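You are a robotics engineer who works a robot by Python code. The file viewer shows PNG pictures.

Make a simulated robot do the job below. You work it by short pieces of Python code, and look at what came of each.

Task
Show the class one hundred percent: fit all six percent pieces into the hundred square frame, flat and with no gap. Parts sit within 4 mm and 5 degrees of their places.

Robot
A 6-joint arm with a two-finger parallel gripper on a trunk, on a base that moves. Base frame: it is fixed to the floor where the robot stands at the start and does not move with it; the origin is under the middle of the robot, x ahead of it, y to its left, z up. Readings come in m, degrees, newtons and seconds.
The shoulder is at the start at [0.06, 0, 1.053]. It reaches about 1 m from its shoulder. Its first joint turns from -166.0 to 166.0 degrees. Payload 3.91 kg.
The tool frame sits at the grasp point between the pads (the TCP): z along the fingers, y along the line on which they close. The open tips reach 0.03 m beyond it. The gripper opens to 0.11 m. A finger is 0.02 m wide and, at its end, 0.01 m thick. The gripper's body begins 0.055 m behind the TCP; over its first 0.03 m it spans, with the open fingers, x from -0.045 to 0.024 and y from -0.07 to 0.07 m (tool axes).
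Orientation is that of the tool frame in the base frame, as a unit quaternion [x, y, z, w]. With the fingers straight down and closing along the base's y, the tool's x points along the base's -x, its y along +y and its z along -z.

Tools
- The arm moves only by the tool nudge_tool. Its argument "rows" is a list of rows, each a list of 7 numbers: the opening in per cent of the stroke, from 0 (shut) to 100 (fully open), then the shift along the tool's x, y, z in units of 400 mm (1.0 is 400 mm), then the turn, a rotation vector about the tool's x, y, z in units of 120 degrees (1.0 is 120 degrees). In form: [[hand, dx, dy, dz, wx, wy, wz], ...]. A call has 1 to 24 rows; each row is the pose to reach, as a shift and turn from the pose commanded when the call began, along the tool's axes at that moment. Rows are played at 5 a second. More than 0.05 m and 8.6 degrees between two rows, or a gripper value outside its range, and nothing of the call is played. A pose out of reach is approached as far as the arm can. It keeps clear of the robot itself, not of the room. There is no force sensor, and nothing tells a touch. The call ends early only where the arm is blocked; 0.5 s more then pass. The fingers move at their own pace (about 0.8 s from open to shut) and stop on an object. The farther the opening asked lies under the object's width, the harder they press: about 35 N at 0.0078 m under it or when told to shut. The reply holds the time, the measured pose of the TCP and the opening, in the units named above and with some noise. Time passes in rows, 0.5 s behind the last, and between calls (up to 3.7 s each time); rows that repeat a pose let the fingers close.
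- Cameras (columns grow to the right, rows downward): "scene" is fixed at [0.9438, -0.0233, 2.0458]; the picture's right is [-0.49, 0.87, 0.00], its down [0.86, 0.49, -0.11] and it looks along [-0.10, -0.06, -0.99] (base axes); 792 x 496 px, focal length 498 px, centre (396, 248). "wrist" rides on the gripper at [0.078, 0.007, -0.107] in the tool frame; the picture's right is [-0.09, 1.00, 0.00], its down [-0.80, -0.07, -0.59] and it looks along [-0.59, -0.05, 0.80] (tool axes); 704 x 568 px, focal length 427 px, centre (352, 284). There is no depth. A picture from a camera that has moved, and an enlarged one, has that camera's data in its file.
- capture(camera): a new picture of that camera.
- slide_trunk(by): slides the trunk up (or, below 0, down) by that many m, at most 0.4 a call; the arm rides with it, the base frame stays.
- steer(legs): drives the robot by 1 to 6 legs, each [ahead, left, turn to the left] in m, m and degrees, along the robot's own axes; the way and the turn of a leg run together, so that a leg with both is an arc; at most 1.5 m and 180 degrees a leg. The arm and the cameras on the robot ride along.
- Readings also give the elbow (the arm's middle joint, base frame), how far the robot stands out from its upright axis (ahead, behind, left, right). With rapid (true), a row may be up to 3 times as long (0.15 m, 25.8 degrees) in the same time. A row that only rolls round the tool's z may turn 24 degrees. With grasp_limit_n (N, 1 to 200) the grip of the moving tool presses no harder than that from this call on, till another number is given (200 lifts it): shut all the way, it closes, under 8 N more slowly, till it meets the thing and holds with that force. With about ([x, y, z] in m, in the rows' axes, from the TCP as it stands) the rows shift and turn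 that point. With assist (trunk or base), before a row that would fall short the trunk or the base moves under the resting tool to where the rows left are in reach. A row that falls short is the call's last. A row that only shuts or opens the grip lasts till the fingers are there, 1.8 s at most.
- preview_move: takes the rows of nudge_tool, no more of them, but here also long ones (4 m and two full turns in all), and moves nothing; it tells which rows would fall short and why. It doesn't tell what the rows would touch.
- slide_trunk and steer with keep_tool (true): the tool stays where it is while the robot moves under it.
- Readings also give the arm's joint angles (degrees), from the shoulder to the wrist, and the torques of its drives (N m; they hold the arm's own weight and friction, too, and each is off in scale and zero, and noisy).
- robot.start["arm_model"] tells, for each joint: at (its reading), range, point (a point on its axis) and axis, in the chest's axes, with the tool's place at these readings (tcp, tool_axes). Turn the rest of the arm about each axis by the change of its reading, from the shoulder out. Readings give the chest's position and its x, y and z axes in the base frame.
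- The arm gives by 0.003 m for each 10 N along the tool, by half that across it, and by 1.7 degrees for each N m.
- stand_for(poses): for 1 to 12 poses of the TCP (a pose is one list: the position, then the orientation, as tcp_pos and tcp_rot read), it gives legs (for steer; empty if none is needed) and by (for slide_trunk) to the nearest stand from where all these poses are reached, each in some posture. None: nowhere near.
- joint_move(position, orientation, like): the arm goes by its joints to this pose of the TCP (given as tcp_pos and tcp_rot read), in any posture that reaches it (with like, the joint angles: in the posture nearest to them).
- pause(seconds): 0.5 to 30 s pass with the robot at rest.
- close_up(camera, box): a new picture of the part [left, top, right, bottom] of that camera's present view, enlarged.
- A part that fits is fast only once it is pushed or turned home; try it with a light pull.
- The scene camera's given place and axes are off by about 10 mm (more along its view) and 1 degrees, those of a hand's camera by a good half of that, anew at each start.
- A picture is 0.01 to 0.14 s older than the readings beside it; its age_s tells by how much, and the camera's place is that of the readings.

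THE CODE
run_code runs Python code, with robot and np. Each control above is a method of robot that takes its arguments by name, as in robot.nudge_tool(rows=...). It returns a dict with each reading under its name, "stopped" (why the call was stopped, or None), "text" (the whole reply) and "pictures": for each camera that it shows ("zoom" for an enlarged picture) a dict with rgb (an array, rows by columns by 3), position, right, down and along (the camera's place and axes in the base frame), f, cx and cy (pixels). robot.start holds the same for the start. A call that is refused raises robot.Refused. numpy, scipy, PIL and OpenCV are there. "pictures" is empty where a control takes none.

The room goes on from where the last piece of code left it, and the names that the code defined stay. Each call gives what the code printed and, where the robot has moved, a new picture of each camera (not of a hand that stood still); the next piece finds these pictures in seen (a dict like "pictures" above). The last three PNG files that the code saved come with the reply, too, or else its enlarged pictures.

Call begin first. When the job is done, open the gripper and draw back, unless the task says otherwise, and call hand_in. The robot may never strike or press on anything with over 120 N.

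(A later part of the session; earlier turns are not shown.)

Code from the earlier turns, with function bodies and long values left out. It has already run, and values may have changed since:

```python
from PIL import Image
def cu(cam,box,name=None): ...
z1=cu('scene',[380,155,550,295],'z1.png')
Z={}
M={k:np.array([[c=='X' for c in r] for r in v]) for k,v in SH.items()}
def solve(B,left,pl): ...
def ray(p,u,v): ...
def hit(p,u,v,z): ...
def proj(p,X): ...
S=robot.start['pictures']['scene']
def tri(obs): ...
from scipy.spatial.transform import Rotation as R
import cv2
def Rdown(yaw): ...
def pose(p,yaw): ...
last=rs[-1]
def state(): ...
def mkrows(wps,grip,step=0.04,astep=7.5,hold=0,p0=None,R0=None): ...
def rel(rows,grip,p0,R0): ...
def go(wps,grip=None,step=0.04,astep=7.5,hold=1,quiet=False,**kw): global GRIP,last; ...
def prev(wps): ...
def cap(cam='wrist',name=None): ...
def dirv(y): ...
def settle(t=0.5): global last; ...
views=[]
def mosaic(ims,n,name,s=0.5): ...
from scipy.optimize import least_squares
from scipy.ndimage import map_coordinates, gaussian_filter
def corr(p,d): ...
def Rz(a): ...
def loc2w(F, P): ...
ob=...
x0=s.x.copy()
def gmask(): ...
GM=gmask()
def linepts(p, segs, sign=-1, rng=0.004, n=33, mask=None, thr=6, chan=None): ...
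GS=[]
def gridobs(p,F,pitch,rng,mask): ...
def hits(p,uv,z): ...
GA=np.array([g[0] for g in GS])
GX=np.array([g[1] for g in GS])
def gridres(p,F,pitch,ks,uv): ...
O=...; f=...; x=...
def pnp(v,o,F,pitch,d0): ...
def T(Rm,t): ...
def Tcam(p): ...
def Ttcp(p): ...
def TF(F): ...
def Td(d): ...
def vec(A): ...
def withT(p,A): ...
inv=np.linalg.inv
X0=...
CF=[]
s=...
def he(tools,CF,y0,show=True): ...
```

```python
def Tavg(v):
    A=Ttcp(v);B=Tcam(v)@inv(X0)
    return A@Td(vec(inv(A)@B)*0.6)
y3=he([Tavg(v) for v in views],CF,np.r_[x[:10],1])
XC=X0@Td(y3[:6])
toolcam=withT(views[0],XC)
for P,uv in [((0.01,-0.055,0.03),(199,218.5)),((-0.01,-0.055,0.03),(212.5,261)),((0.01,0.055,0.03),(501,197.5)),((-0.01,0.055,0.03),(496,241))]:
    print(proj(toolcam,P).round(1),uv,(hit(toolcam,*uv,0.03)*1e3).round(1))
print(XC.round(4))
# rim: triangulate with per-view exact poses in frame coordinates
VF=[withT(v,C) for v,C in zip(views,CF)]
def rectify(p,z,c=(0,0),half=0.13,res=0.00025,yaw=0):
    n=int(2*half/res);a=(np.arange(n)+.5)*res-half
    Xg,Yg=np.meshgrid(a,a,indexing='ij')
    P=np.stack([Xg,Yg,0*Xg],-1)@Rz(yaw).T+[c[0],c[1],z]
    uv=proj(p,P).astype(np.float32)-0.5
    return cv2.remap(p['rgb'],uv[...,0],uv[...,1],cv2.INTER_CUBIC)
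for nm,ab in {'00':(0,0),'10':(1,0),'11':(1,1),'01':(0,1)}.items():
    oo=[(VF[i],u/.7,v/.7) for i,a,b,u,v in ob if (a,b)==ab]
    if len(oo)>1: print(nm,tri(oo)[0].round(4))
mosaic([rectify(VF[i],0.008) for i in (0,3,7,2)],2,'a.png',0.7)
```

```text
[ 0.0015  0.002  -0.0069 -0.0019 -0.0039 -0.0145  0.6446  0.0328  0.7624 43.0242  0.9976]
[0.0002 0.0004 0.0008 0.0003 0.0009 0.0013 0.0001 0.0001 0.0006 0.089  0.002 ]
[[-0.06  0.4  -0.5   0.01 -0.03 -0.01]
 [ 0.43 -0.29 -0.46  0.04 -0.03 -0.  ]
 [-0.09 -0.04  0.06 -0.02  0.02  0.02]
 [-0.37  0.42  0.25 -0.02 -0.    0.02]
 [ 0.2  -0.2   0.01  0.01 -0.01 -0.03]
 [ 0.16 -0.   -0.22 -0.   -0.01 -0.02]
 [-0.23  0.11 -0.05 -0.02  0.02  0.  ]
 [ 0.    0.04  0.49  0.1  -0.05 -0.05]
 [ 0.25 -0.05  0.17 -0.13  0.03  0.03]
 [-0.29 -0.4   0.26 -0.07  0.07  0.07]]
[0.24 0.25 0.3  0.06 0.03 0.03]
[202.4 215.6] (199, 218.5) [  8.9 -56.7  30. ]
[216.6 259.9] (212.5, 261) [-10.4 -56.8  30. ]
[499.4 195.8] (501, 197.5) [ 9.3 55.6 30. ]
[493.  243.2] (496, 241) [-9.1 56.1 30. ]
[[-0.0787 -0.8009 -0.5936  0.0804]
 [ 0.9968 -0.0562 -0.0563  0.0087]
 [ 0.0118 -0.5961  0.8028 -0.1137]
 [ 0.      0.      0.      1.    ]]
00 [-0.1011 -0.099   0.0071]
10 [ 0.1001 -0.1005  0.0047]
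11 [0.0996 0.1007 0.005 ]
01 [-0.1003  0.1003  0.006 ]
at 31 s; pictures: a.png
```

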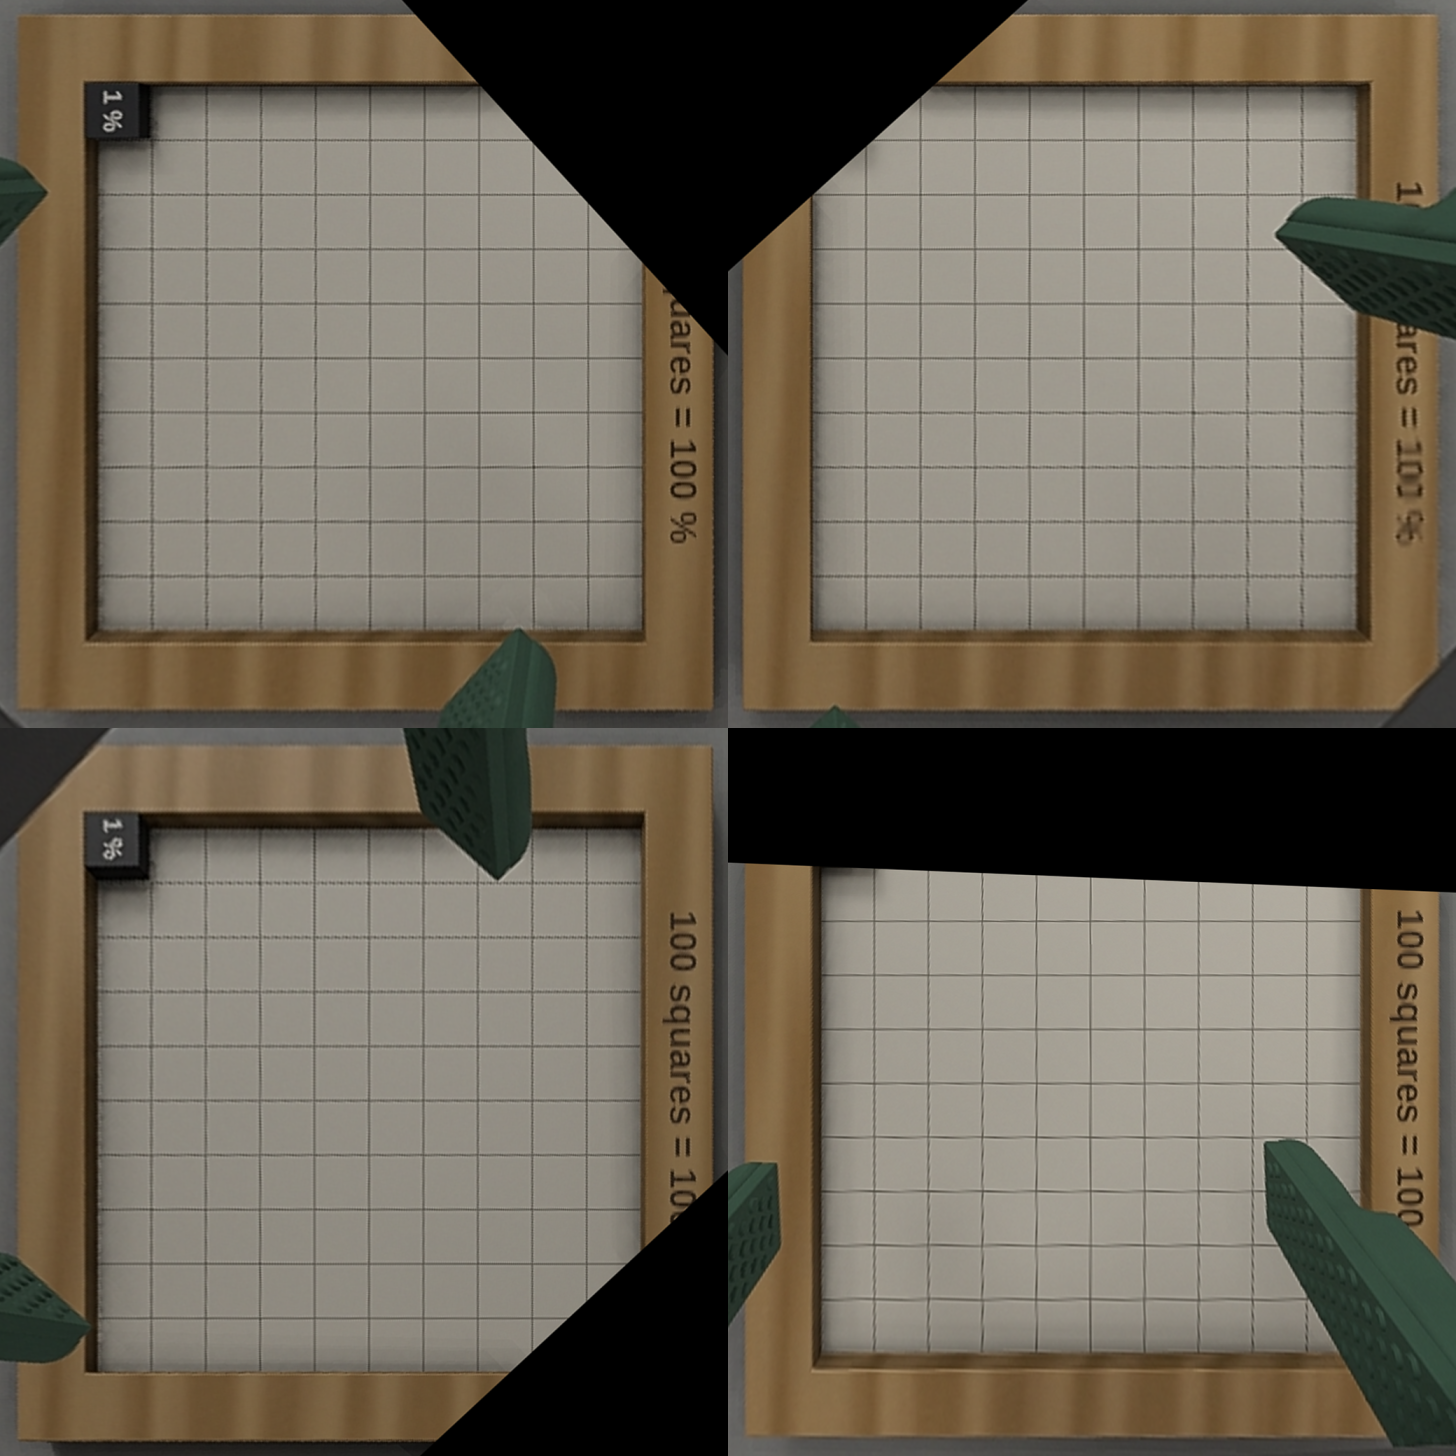

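```python
F0=np.array([0.6446,0.0328,0.7619,43.0])
XC[:3,3]+=XC[:3,2]*0.0002
def cal(v): return withT(v,Tavg(v)@XC)
go([([0.70,-0.05,1.0],Rdown(0)*R.from_euler('y',25,degrees=True))]);settle();va=cap(name='a.png')
go([([0.70,-0.22,1.08],Rdown(-10)*R.from_euler('y',50,degrees=True))]);settle();vb=cap(name='b.png')
go([([0.72,0.05,1.08],Rdown(0)*R.from_euler('y',50,degrees=True))]);settle();vc=cap(name='c.png')
```

```text
at [ 0.6996 -0.0509  1.0029] err mm [-0.4 -0.9  2.9] rot err [0.   0.07 0.  ] w 0.1099 j [-1.2, 65.3, 0.0, 30.8, 0.5, 108.9, 1.2]
at [ 0.6981 -0.0739  1.0125] err mm [ -1.9 146.1 -67.5] rot err [ -2.19 -21.89   8.48] w 0.1099 j [0.9, 67.0, 0.0, 26.4, 0.4, 114.5, 0.7]
at [ 0.6979 -0.0733  1.0137] err mm [ -22.1 -123.3  -66.3] rot err [ -0.27 -21.98  -1.4 ] w 0.1099 j [0.8, 66.9, 0.0, 26.5, 0.3, 114.5, 0.7]
at 35 s; pictures: scene, wrist, a.png, b.png, c.png
```

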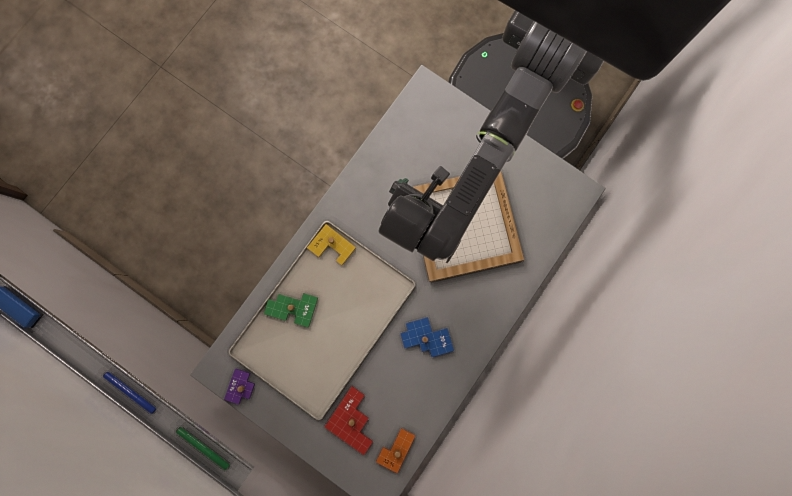

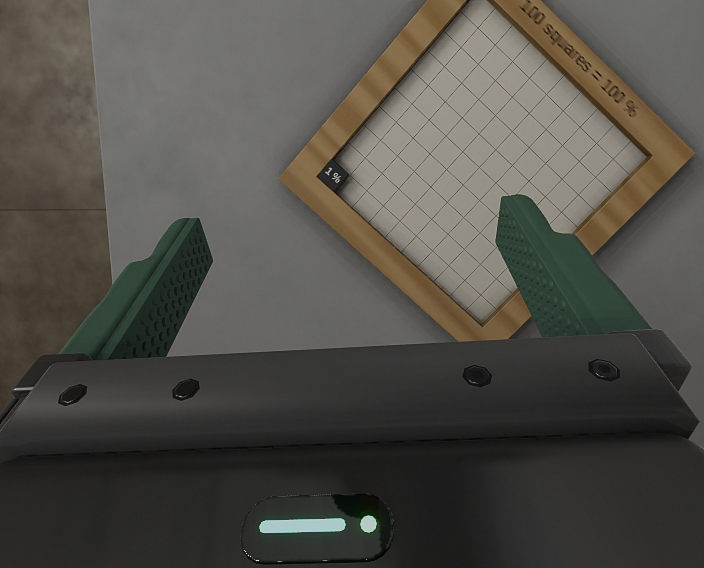

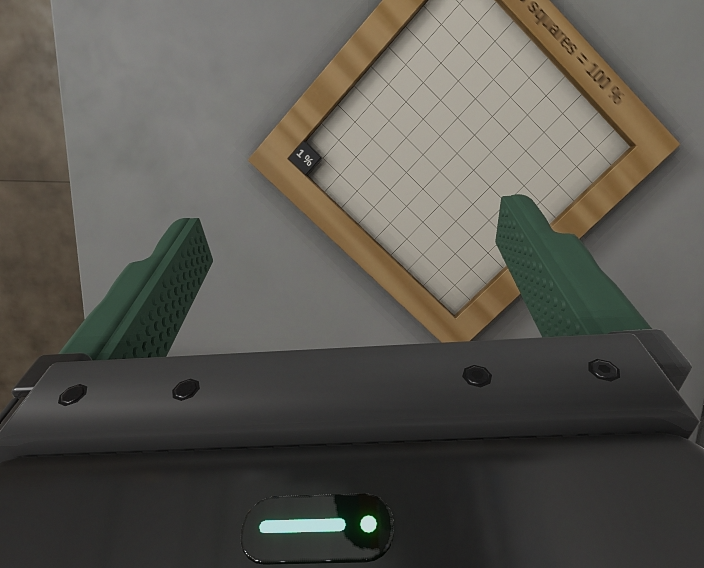

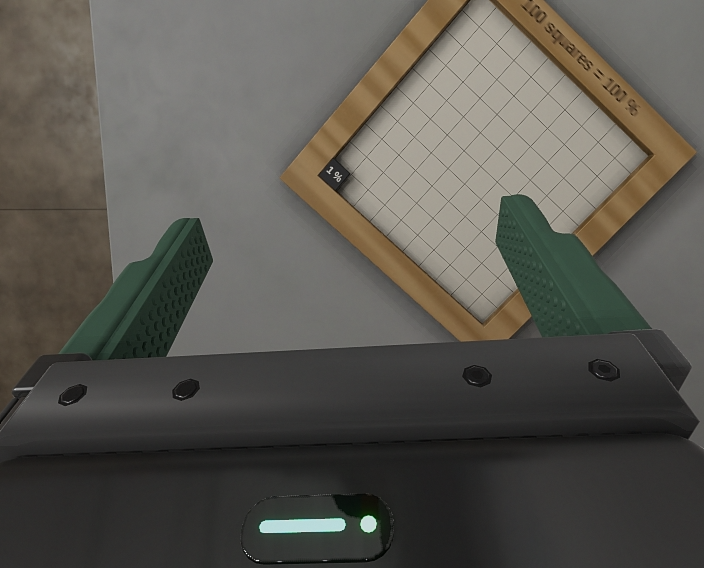

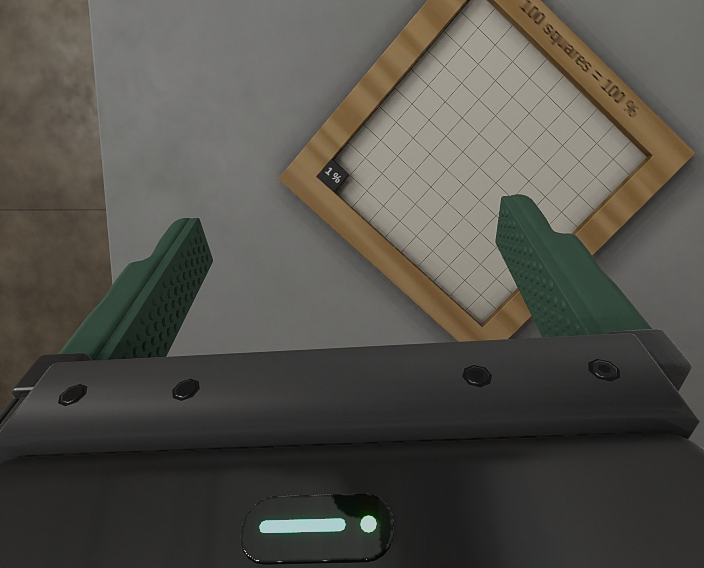

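```python
def Rt(yaw,tilt=0): return Rdown(yaw)*R.from_euler('y',-tilt,degrees=True)   # tilt>0: fingers lean the way the camera looks
_go=go
def go(wps,**kw):
    r=_go(wps,**kw)
    if np.linalg.norm(state()[0]-np.array(wps[-1][0]))>0.012: print(r['text']); raise RuntimeError('fell short')
    return r
go([([0.80,-0.05,0.95],Rt(0,25))]);settle();va=cap(name='a.png')
go([([0.75,-0.22,1.08],Rt(-10,55))]);settle();vb=cap(name='b.png')
go([([0.80,0.05,1.0],Rt(0,55))]);settle();vc=cap()
```

```text
at [ 0.7994 -0.0485  0.9488] err mm [-0.6  1.5 -1.2] rot err [ 0.25  0.4  -0.06] w 0.1099 j [-1.4, 58.1, 0.0, 54.8, -0.5, 42.2, 1.7]
at [ 0.7523 -0.2177  1.0797] err mm [ 2.3  2.3 -0.3] rot err [-0.14  0.03  0.1 ] w 0.1099 j [13.2, 42.3, 0.0, 71.7, 14.2, 11.3, -16.0]
at [ 0.7663 -0.1368  1.0561] err mm [ -33.7 -186.8   56.1] rot err [ 0.31  0.02 -6.56] w 0.1099 j [5.7, 43.8, 0.0, 78.0, -9.1, 3.1, 9.7]
t: 42.0
tcp_pos: [0.7663, -0.1368, 1.0561]
tcp_rot: [0.052, 0.886, -0.024, 0.461]
grip_width: 0.1099
joint angles: [5.7, 43.8, 0.0, 78.0, -9.1, 3.1, 9.7]
joint torques: [-1.01, -21.23, -2.01, -8.6, -0.68, -1.16, 0.1]
elbow: [0.3214, -0.0226, 1.3961]
out of reach, approached as far as the arm can: row 3 (row 3: the arm can't take that pose from this posture; short by 0.019 m and 0.0 degrees)
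joints allow a turn about the tool's z of: [170.0, -210.0]
trunk travel left (down, up): [-0.468, 0.072]
robot x, y, heading: [-0.0006, -0.0019, -0.0]
stands out: [0.803, 0.28, 0.28, 0.28]
chest position: [0.0014, -0.0007, 1.0526]
chest axes: [[1.0, -0.0001, -0.0015], [0.0001, 1.0, 0.0003], [0.0015, -0.0003, 1.0]]
Traceback (most recent call last):
  File "code12", line 9, in <module>
    go([([0.80,0.05,1.0],Rt(0,55))]);settle();vc=cap()
    ~~^^^^^^^^^^^^^^^^^^^^^^^^^^^^^^
  File "code12", line 5, in go
    if np.linalg.norm(state()[0]-np.array(wps[-1][0]))>0.012: print(r['text']); raise RuntimeError('fell short')
                                                                                ^^^^^^^^^^^^^^^^^^^^^^^^^^^^^^^^
RuntimeError: fell short
at 42 s; pictures: scene, wrist, a.png, b.png
```

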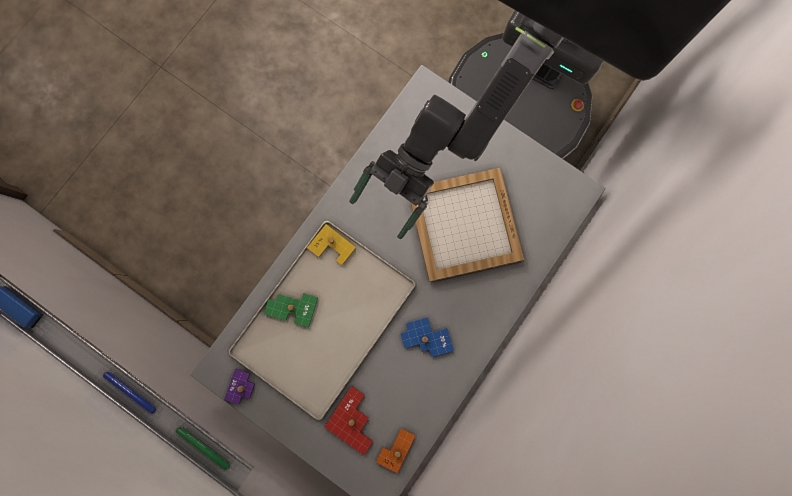

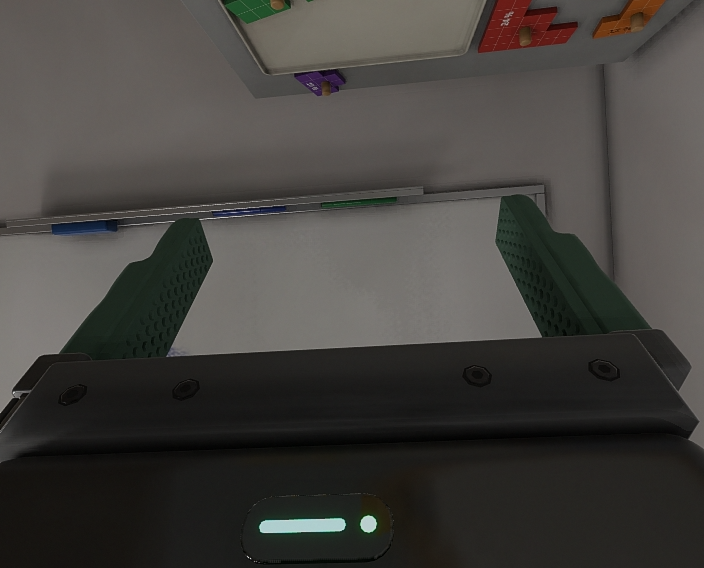

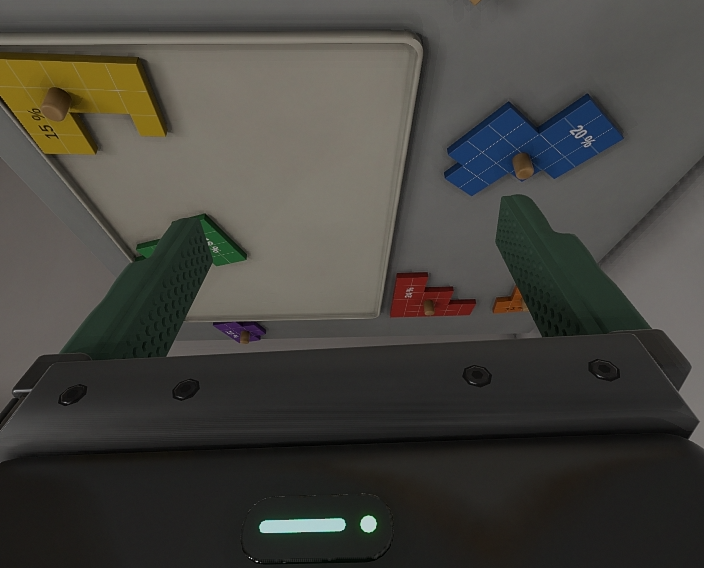

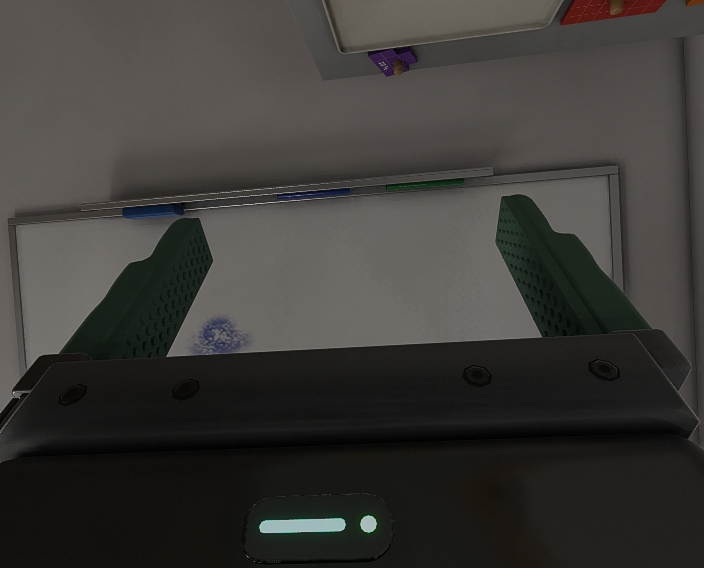

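```python
vc=cap()
go([([0.70,-0.16,1.05],Rt(-5,30)),([0.55,-0.15,1.0],Rt(0,0))])
# scene camera: rotation + position with priors, from the frame's corners and points shared with the wrist views
A,Bv,Cv=cal(va),cal(vb),cal(vc)
fc=[((-.1005,-.1005),(233,140)),((-.1005,.1005),(497,83.5)),((.1005,.1005),(564.5,346)),((.1005,-.1005),(294.5,406.5))]
shared=[[(Z['yellow'],148+398,277),(A,137,63)],[(Z['yellow'],148+312,381),(A,166,136)],[(Z['blue'],148+403,326),(A,623,140)],[(Z['blue'],148+107,310),(A,471,196)],
[(Z['red'],148+590-496,291),(A,390,317),(Cv,478,52)],[(Z['red'],148+829-496,459),(A,470,315),(Cv,567,43)],[(S,191,374),(Bv,323,80),(Cv,255,98)],[(S,252,467),(Bv,493,168),(Cv,423,187)]]
def f(d):
    r=[proj(corr(z1,d),loc2w(F0,[a,b,0.006]))-np.array(uv) for (a,b),uv in fc]
    r=list(np.concatenate(r))
    for o in shared:
        oo=[(corr(o[0][0],d),)+o[0][1:]]+o[1:]
        X,_=tri(oo)
        for p,u,v in oo: r+=list((proj(p,X)-[u,v])*(1 if p['f']<1000 else 0.3))
    return np.r_[r,d[:3]/0.012,d[3:]/0.02]
s=least_squares(f,np.zeros(6),x_scale='jac');DS=s.x;print(DS.round(4),s.fun.round(1))
for o in shared: print(tri([(corr(o[0][0],DS),)+o[0][1:]]+o[1:])[0].round(4))
SC=corr(S,DS)
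for n,(u,v,z) in {'c1':(421,65,.757),'c2':(604,188,.757),'c3':(191,374,.757),'skirt1':(55,230,0.05),'skirt2':(210,345,0.05)}.items(): print(n,hit(SC,u,v,z).round(3))
KN={'yellow':(249,233),'green':(737-496,240),'purple':(1248-992,267),'blue':(230,257),'red':(754-496,265),'orange':(1243-992,274)}
for k,(u,v) in KN.items(): print(k,hit(corr(Z[k],DS),148+u,v,0.785).round(4))
```

```text
at [ 0.5528 -0.1504  0.9983] err mm [ 2.8 -0.4 -1.7] rot err [-0.11 -0.34 -0.11] w 0.1099 j [9.7, 37.2, 0.0, 82.5, -0.1, 59.9, -9.6]
[ 0.0131 -0.0029  0.0058  0.0154  0.0029 -0.0116] [-0.2  1.7 -0.3 -0.4  0.2 -0.4  1.5  0.2 -0.3 -0.5  1.3  0.4 -0.1 -0.1  0.3  0.1 -0.1  0.   0.1 -0.  -0.5 -0.2  0.8 -0.2 -0.5 -0.3  0.2 -0.3  0.3  0.3 -0.1
 -0.   0.2 -0.  -0.2  0.  -0.2 -0.1  0.6 -0.  -0.2 -0.1  1.   0.5 -0.8  0.1 -0.7  0.2  1.1 -0.2  0.5  0.8  0.1 -0.6]
[ 0.8412 -0.1824  0.7593]
[ 0.8985 -0.1906  0.7608]
[0.9431 0.1669 0.7556]
[0.9999 0.0556 0.7553]
[ 1.267  -0.0203  0.7545]
[1.2742 0.099  0.7557]
[ 1.3272 -0.3795  0.7484]
[ 1.3739 -0.1085  0.9164]
c1 [ 0.32  -0.286  0.757]
c2 [0.374 0.304 0.757]
c3 [ 1.325 -0.376  0.757]
skirt1 [ 1.339 -1.361  0.05 ]
skirt2 [ 1.409 -0.573  0.05 ]
yellow [ 0.8589 -0.2422  0.785 ]
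green [ 1.055  -0.2416  0.785 ]
purple [ 1.2858 -0.2443  0.785 ]
blue [0.9543 0.0877 0.785 ]
red [1.2173 0.0324 0.785 ]
orange [1.2248 0.1657 0.785 ]
at 44 s; pictures: scene, wrist
```

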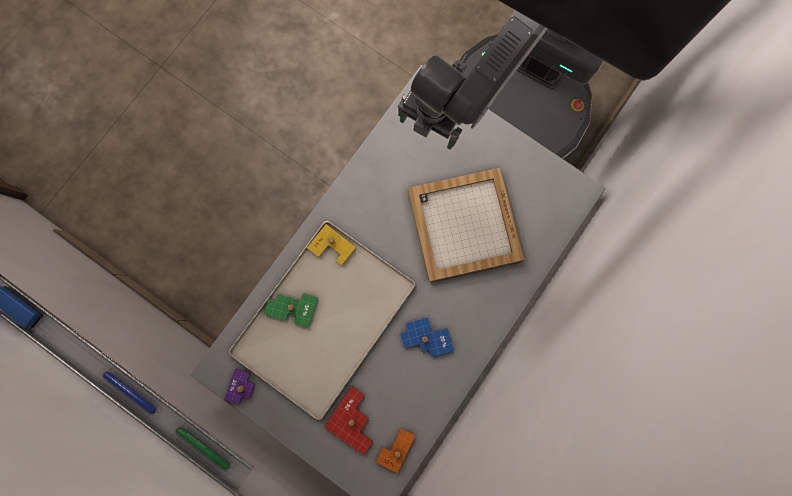

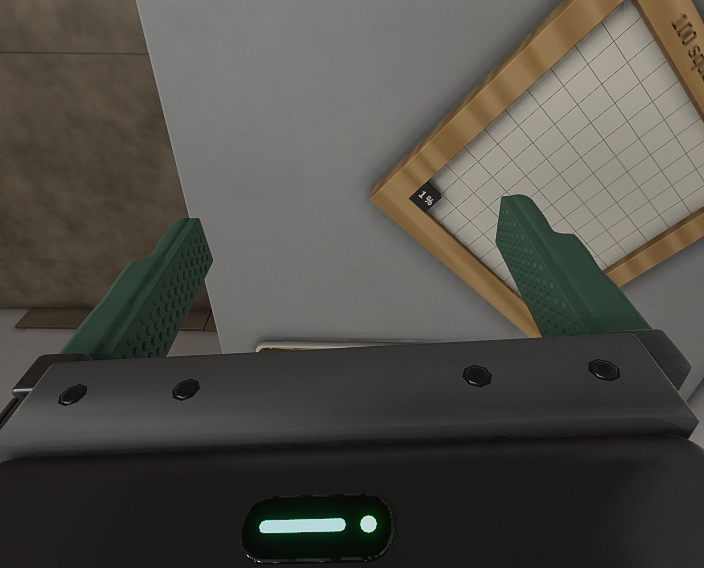

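```python
go([([0.35,-0.40,1.05],Rt(-60,0)),([0.15,-0.45,1.08],Rt(-130,10))]);settle();v=cap(name='a.png')
go([([0.30,-0.45,1.08],Rt(-50,15))]);settle();v=cap()
```

```text
at [ 0.1501 -0.4504  1.0809] err mm [ 0.1 -0.4  0.9] rot err [0.15 0.2  0.12] w 0.1099 j [66.5, 22.9, 0.0, 91.7, -10.3, 61.4, 67.9]
at [ 0.3006 -0.451   1.078 ] err mm [ 0.6 -1.  -2. ] rot err [-0.08  0.06 -0.04] w 0.1099 j [55.1, 25.4, 0.0, 87.1, 1.7, 52.4, -6.0]
at 53 s; pictures: scene, wrist, a.png
```

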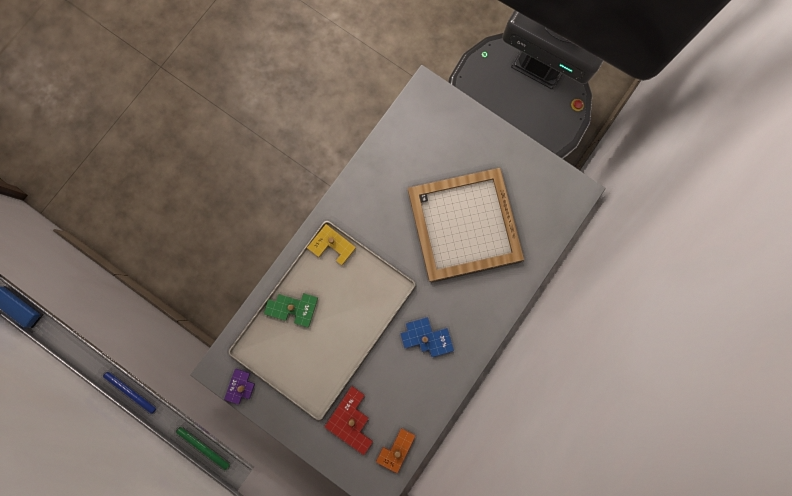

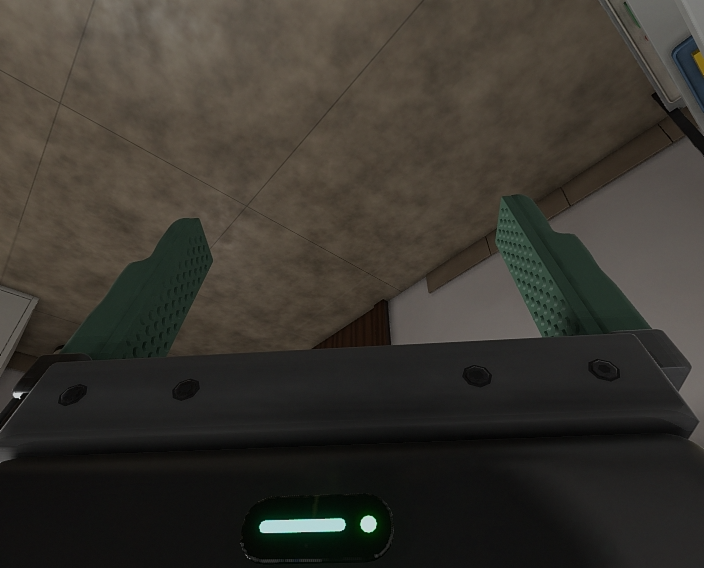

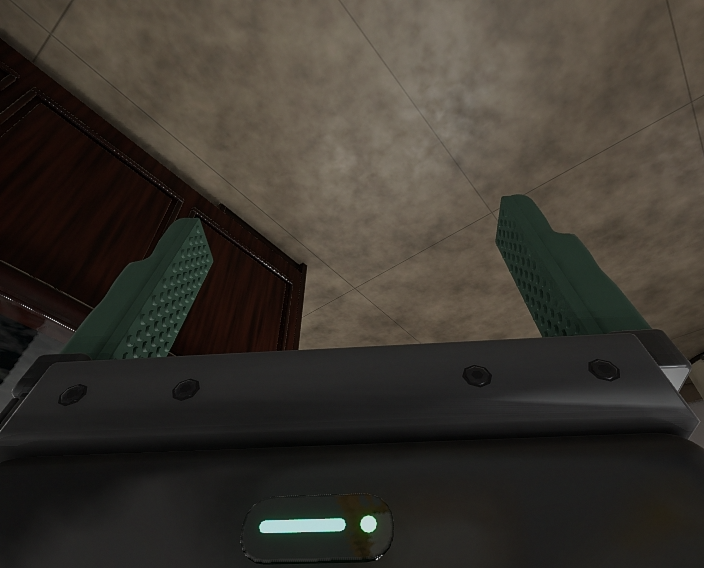

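```python
q=withT(v,T(Rt(-130,10).as_matrix(),[0.1501,-0.4504,1.0809])@XC)
print(hit(q,0,30,0),hit(q,305,265,0),hit(q,0,295,0.85))
print(hit(cal(v),668,110,0.1),hit(cal(v),430,280,0.0),hit(cal(v),660,125,0.0))
go([([0.42,-0.20,1.05],Rt(-20,0)),([0.42,0,1.03],Rt(0,0))])
print(last['text'])
```

```text
[-0.62957687 -0.01169323  0.        ] [-0.70538831 -1.06700664  0.        ] [-0.32318611 -0.35715252  0.85      ]
[ 1.28736586 -0.36252449  0.1       ] [ 1.3637798  -1.34179203  0.        ] [ 1.41670349 -0.3995243   0.        ]
at [ 0.4163 -0.0001  1.0306] err mm [-3.7 -0.1  0.6] rot err [-0.11 -0.   -0.  ] w 0.1099 j [-10.6, 17.3, 0.0, 106.9, -0.2, 55.9, 10.7]
t: 56.9
tcp_pos: [0.4163, -0.0001, 1.0306]
tcp_rot: [0.0, 1.0, -0.001, 0.0]
grip_width: 0.1099
joint angles: [-10.6, 17.3, 0.0, 106.9, -0.2, 55.9, 10.7]
joint torques: [-0.35, -9.71, -1.97, -7.3, -0.7, -0.36, 0.13]
elbow: [0.1396, 0.0155, 1.4779]
joints allow a turn about the tool's z of: [160.0, -180.0]
trunk travel left (down, up): [-0.468, 0.072]
robot x, y, heading: [-0.0006, -0.0019, -0.0]
stands out: [0.461, 0.28, 0.28, 0.28]
chest position: [0.0004, -0.0006, 1.0526]
chest axes: [[1.0, 0.0, -0.0005], [0.0, 1.0, -0.0001], [0.0005, 0.0001, 1.0]]
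at 57 s; pictures: scene, wrist
```

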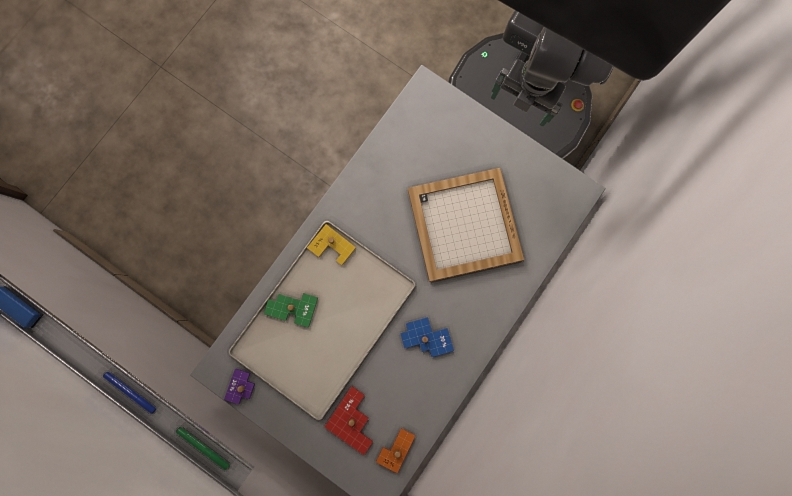

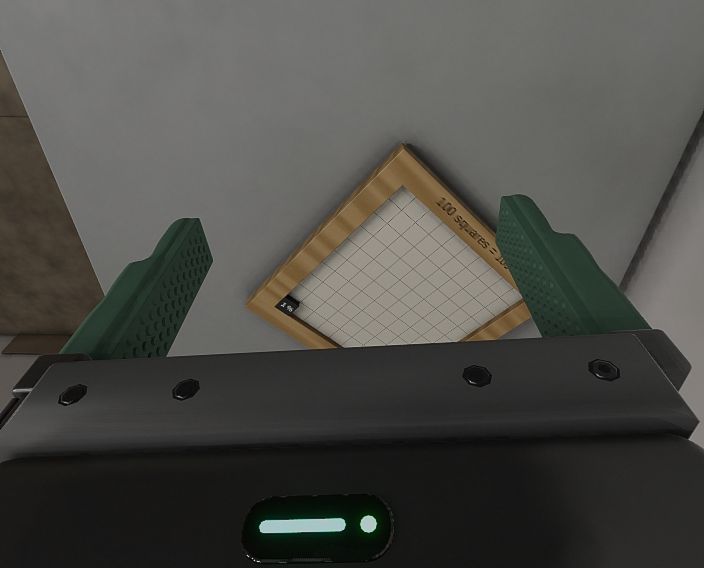

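```python
last=robot.steer(legs=[[-0.06,-0.80,0],[0.66,0,0],[0,0,84.8]])
print(last['text'])
```

```text
t: 68.0
tcp_pos: [0.6374, -0.3757, 1.0304]
tcp_rot: [-0.677, 0.736, -0.002, 0.002]
grip_width: 0.1099
joint angles: [-10.7, 17.4, 0.0, 106.8, -0.2, 55.8, 10.8]
joint torques: [-0.22, -9.78, -1.93, -7.47, -0.69, -0.28, 0.08]
elbow: [0.5984, -0.6547, 1.4806]
trunk travel left (down, up): [-0.468, 0.072]
robot x, y, heading: [0.6019, -0.792, 85.4]
stands out: [0.462, 0.28, 0.28, 0.28]
chest position: [0.6037, -0.7929, 1.053]
chest axes: [[0.0849, 0.9964, -0.0005], [-0.9964, 0.0849, -0.0001], [-0.0001, 0.0005, 1.0]]
at 68 s; pictures: scene, wrist
```

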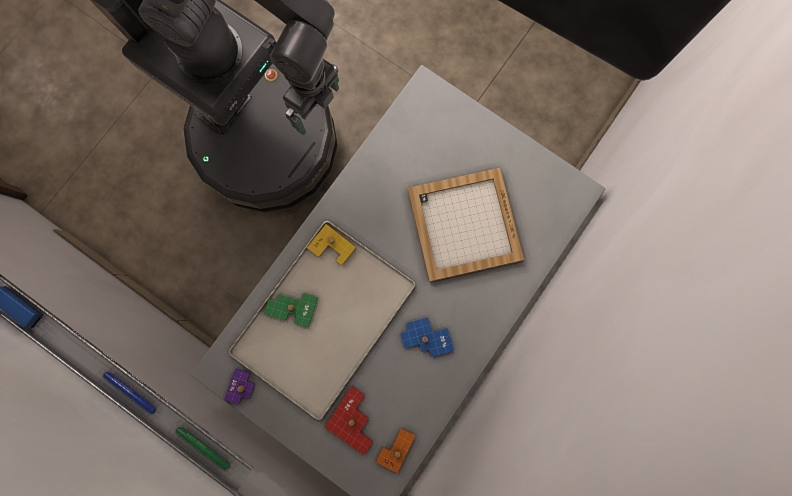

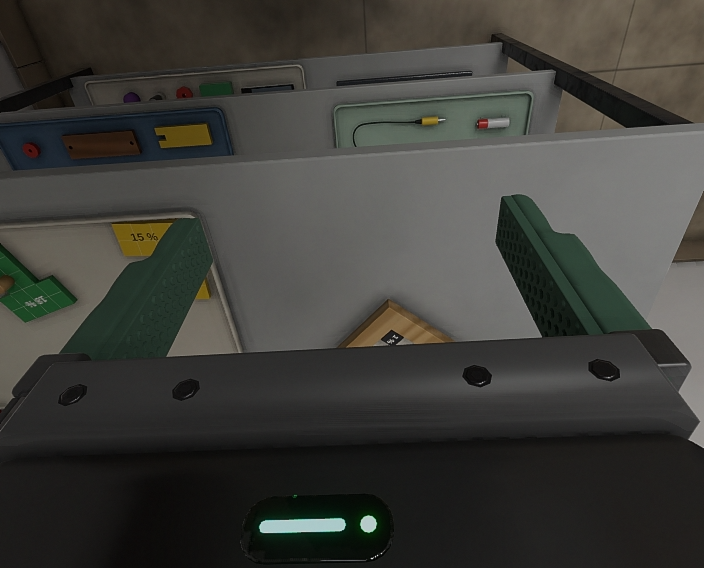

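```python
v=cal(cap())
for uv in [(0,171),(700,124)]: print(hit(v,*uv,0.748))
def drive_to(x,y,h):
    global last
    X,Y,H=last['robot x, y, heading'];d=np.array([x-X,y-Y])
    last=robot.steer(legs=[[float(d@dirv(H)),float(d@dirv(H+90)),float(h-H)]])
    print(last['stopped'],last['robot x, y, heading'],last['tcp_pos'])
drive_to(0.95,-0.74,84.8)
drive_to(0.957,-0.668,84.8)
```

```text
[ 0.99290088 -0.35422775  0.748     ]
[ 0.34004723 -0.29541577  0.748     ]
None [0.9536, -0.7479, 84.3] [0.99, -0.3303, 1.0288]
None [0.9513, -0.6665, 85.1] [0.9895, -0.2505, 1.0301]
at 72 s; pictures: scene, wrist
```

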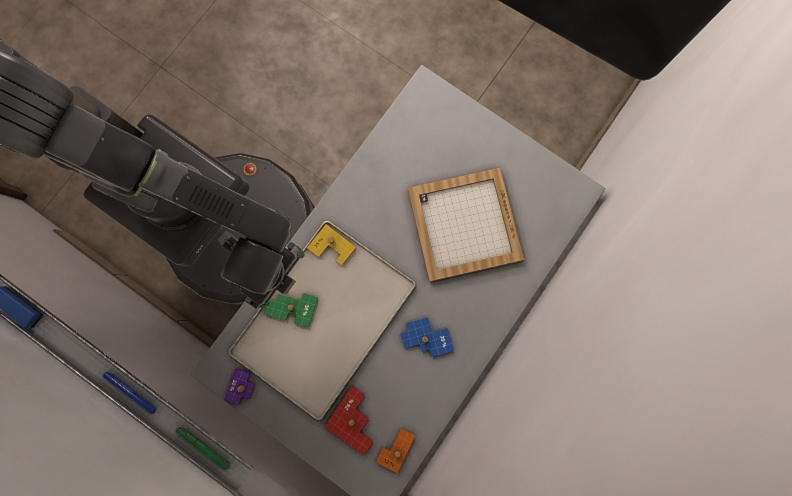

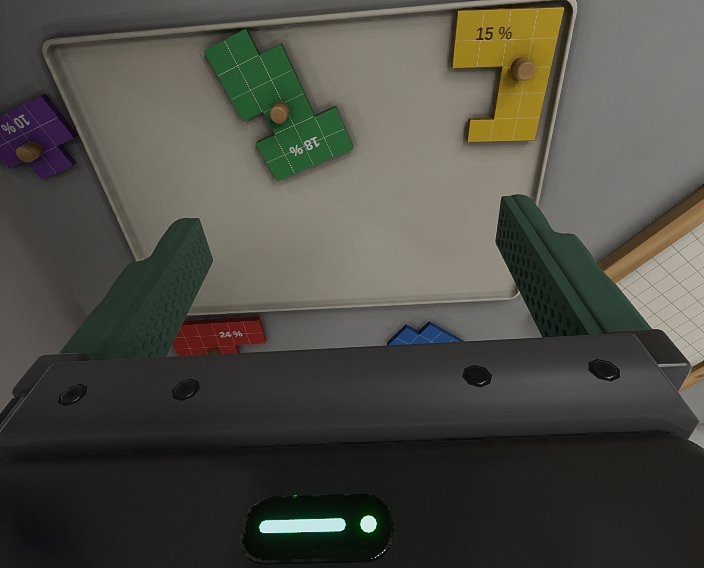

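```python
CP={'yellow':[((0,0),(219,134)),((0,5),(398,277)),((4,0),(103,277))],
'green':[((0,4),(317,152)),((0,6),(406,178)),((4,0),(78,278)),((4,6),(348,358))],
'purple':[((0,0),(226,143)),((4,0),(158,330)),((4,2),(247,359))],
'blue':[((0,1),(114,160)),((5,6),(403,326)),((3,0),(107,310))],
'red':[((0,0),(261,43)),((6,0),(94,291)),((6,6),(333,459))],
'orange':[((0,1),(275,117)),((5,3),(251,388)),((5,0),(122,321))]}
PP={};KL={}
for k,c in CP.items():
    z=0.760 if k in('yellow','green') else 0.7555
    Wp=np.array([hit(corr(Z[k],DS),148+u,v,z) for _,(u,v) in c]);L=np.array([[a*.02,b*.02,0] for (a,b),_ in c])
    best=min((least_squares(lambda y:(loc2w([y[0],y[1],z,y[2]],L)-Wp).ravel(),[Wp[0,0],Wp[0,1],a]) for a in (0,120,-120)),key=lambda s:s.cost)
    y=best.x;PP[k]=np.array([y[0],y[1],z,(y[2]+180)%360-180])
    kw=hit(corr(Z[k],DS),148+KN[k][0],KN[k][1],z+0.02)
    KL[k]=((kw-PP[k][:3])@Rz(PP[k][3]))[:2]
    print(k,PP[k].round(4),(best.fun*1e3).round(1),'knob',(KL[k]/.02).round(2),'centroid',(np.argwhere(M[k]).mean(0)+.5).round(2))
def knob(k): return loc2w(PP[k],[*KL[k],0])
kb=knob('blue');bv=[]
for yaw,back,z,tilt in [(90,0.03,0.86,0),(20,0.02,0.84,0),(160,0.02,0.84,0),(90,0.07,0.83,30)]:
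    go([(np.r_[kb[:2]-back*dirv(yaw),z],Rt(yaw,tilt))]);settle();bv.append(cap())
mosaic([v['rgb'][:380] for v in bv],2,'a.png',1)
```

```text
yellow [ 0.8267 -0.28    0.76   -8.3243] [-0.3  0.1  0.  -0.4  0.6  0.   0.7 -0.7  0. ] knob [1.31 2.06] centroid [1.63 2.23]
green [ 1.0278 -0.3161  0.76   13.5279] [-0.6 -0.5  0.  -0.4  0.1  0.   0.2 -0.3  0.   0.8  0.7  0. ] knob [2.2  3.25] centroid [2.28 3.33]
purple [ 1.2575 -0.2879  0.7555 11.8288] [-0.4 -0.4 -0.  -0.  -0.4 -0.   0.4  0.7  0. ] knob [1.95 1.73] centroid [2.  1.3]
blue [ 0.9584  0.0129  0.7555 45.5646] [-0.3 -0.8 -0.  -0.4  1.4 -0.   0.7 -0.6 -0. ] knob [2.56 2.78] centroid [2.5  3.15]
red [ 1.1467 -0.0114  0.7555 -3.9984] [-0.3 -0.4 -0.  -0.2 -0.3 -0.   0.5  0.7 -0. ] knob [3.48 2.46] centroid [3.67 2.33]
orange [1.1741 0.1272 0.7555 3.3351] [-0.4 -0.2 -0.   0.4  0.8 -0.  -0.  -0.6 -0. ] knob [2.76 1.83] centroid [2.75 1.75]
at [0.9544 0.0591 0.8592] err mm [-0.1  0.6 -0.8] rot err [-0.32  0.16 -0.24] w 0.1099 j [-10.9, 64.9, 0.0, 53.5, 0.2, 61.9, 6.1]
at [0.934  0.0815 0.8383] err mm [-1.7 -0.1 -1.7] rot err [-0.02  0.11  0.28] w 0.1099 j [-12.4, 69.2, 0.0, 47.6, 0.1, 63.1, 77.2]
at [0.9742 0.0806 0.8417] err mm [ 0.9 -1.   1.7] rot err [-0.04 -0.23 -0.04] w 0.1099 j [-9.1, 68.8, 0.0, 47.9, -0.2, 63.3, -65.7]
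at [0.9548 0.0207 0.8313] err mm [0.3 2.2 1.3] rot err [-0.67  0.7   0.52] w 0.1099 j [-10.7, 58.4, 0.0, 89.6, -37.1, 3.2, 41.9]
at 87 s; pictures: scene, wrist, a.png
```

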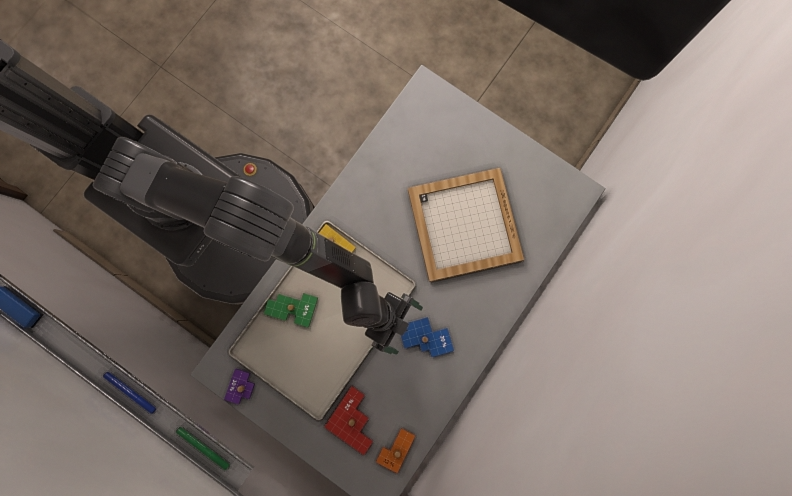

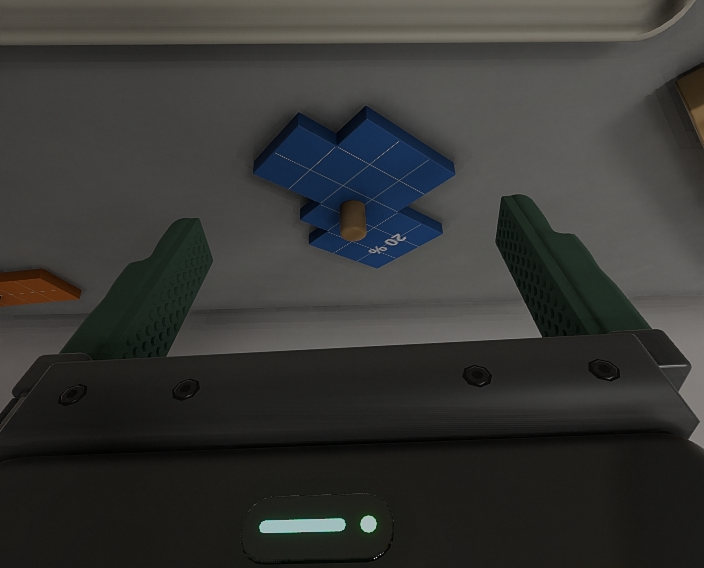

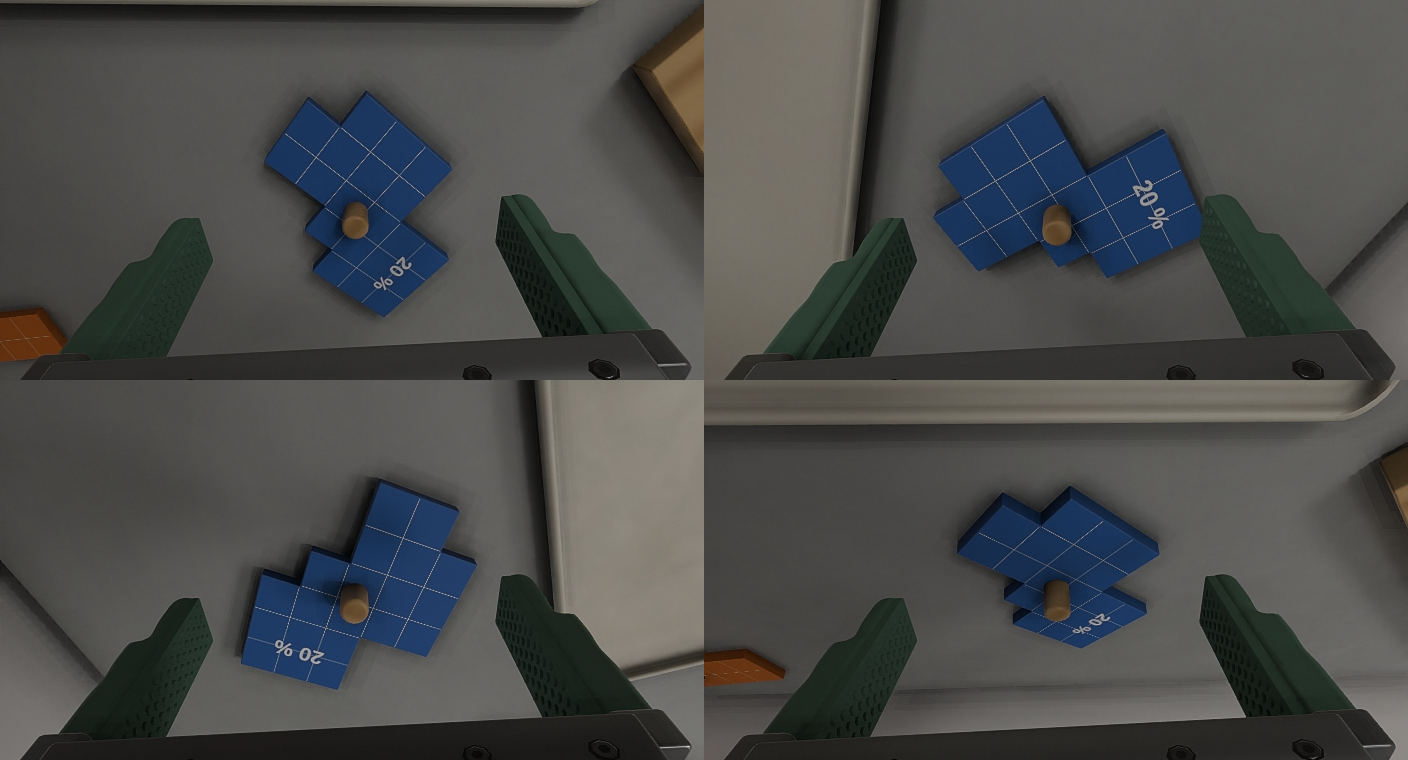

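```python
def zoom(box,cam='wrist',name=None):
    p=cu(cam,box,name);p['tcp']=last['tcp_pos'];p['rot']=last['tcp_rot'];return p
zb=zoom([230,90,480,290],name='a.png')
def psegs(k):
    m=M[k];out=[]
    for r in range(m.shape[0]):
        for c in range(m.shape[1]):
            if not m[r,c]: continue
            for t in (0.25,0.5,0.75):
                if r+1<m.shape[0] and m[r+1,c]: out.append(((r+1)*.02,(c+t)*.02,0))
                if c+1<m.shape[1] and m[r,c+1]: out.append(((r+t)*.02,(c+1)*.02,1))
    return np.array(out)
PS={k:psegs(k) for k in M}
def inT(p,A): return withT(p,inv(A)@Tcam(p))   # the camera, given in the frame A
def pobs(p,k,A,rng,mask=None,thr=14):
    q=inT(p,A);E=np.eye(3)
    segs=[(np.array([a,b,0]),E[1-int(ax)],E[int(ax)]) for a,b,ax in PS[k]]
    ch=p['rgb'].astype(float).min(2)
    o=linepts(q,segs,1,rng,n=41,mask=mask,thr=thr,chan=ch)
    return np.array([i for i,_ in o],int),np.array([u for _,u in o]).reshape(-1,2)
def pres(p,k,A,ks,uv):
    if len(ks)==0: return np.zeros(0)
    L=hits(inT(p,A),uv,0);ax=PS[k][ks,2].astype(int)
    return (L[np.arange(len(ks)),ax]-PS[k][ks,ax])*1e3
def pfit(ps,k,A,free=(0,1,2,5),rngs=(0.007,0.004,0.002),masks=None,verbose=True):
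    free=list(free)
    if masks is None: masks=[GM if p['f']<430 else None for p in ps]
    C=T(np.eye(3),[*KL[k],0])
    for rng in rngs:
        O=[pobs(p,k,A,rng,m) for p,m in zip(ps,masks)]
        def mk(y):
            d=np.zeros(6);d[free]=y;return A@C@Td(d)@inv(C)
        s=least_squares(lambda y:np.concatenate([pres(p,k,mk(y),*o) for p,o in zip(ps,O)]),np.zeros(len(free)),x_scale='jac',loss='cauchy',f_scale=rng*60)
        A=mk(s.x)
    if verbose: print(k,'n',[len(o[0]) for o in O],'med res',np.median(abs(s.fun)).round(3),'org',A[:3,3].round(4),'ypr',R.from_matrix(A[:3,:3]).as_euler('ZYX',degrees=True).round(2))
    return A
Ab=pfit([cal(v) for v in bv[:3]],'blue',TF(PP['blue']))
As=[pfit([cal(v)],'blue',Ab,free=range(6),rngs=(0.003,0.002)) for v in bv+[zb]]
mosaic([rectify(inT(cal(v),A),0,c=(0.05,0.06),half=0.07,res=0.0002) for v,A in zip(bv[:2],As)],2,'b.png',1)
```

```text
blue n [81, 82, 80] med res 0.135 org [0.9596 0.0128 0.7571] ypr [46.2  0.   0. ]
blue n [79] med res 0.012 org [0.9601 0.0139 0.7558] ypr [46.15 -0.11 -0.06]
blue n [82] med res 0.006 org [0.96   0.0129 0.7562] ypr [46.24 -0.07  0.07]
blue n [81] med res 0.011 org [0.9584 0.0137 0.7565] ypr [46.23 -0.05 -0.1 ]
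blue n [75] med res 0.032 org [0.9601 0.0143 0.7572] ypr [46.11 -0.18 -0.11]
blue n [79] med res 0.003 org [0.9601 0.0143 0.7572] ypr [46.12 -0.13 -0.1 ]
at 87 s; pictures: a.png, b.png
```

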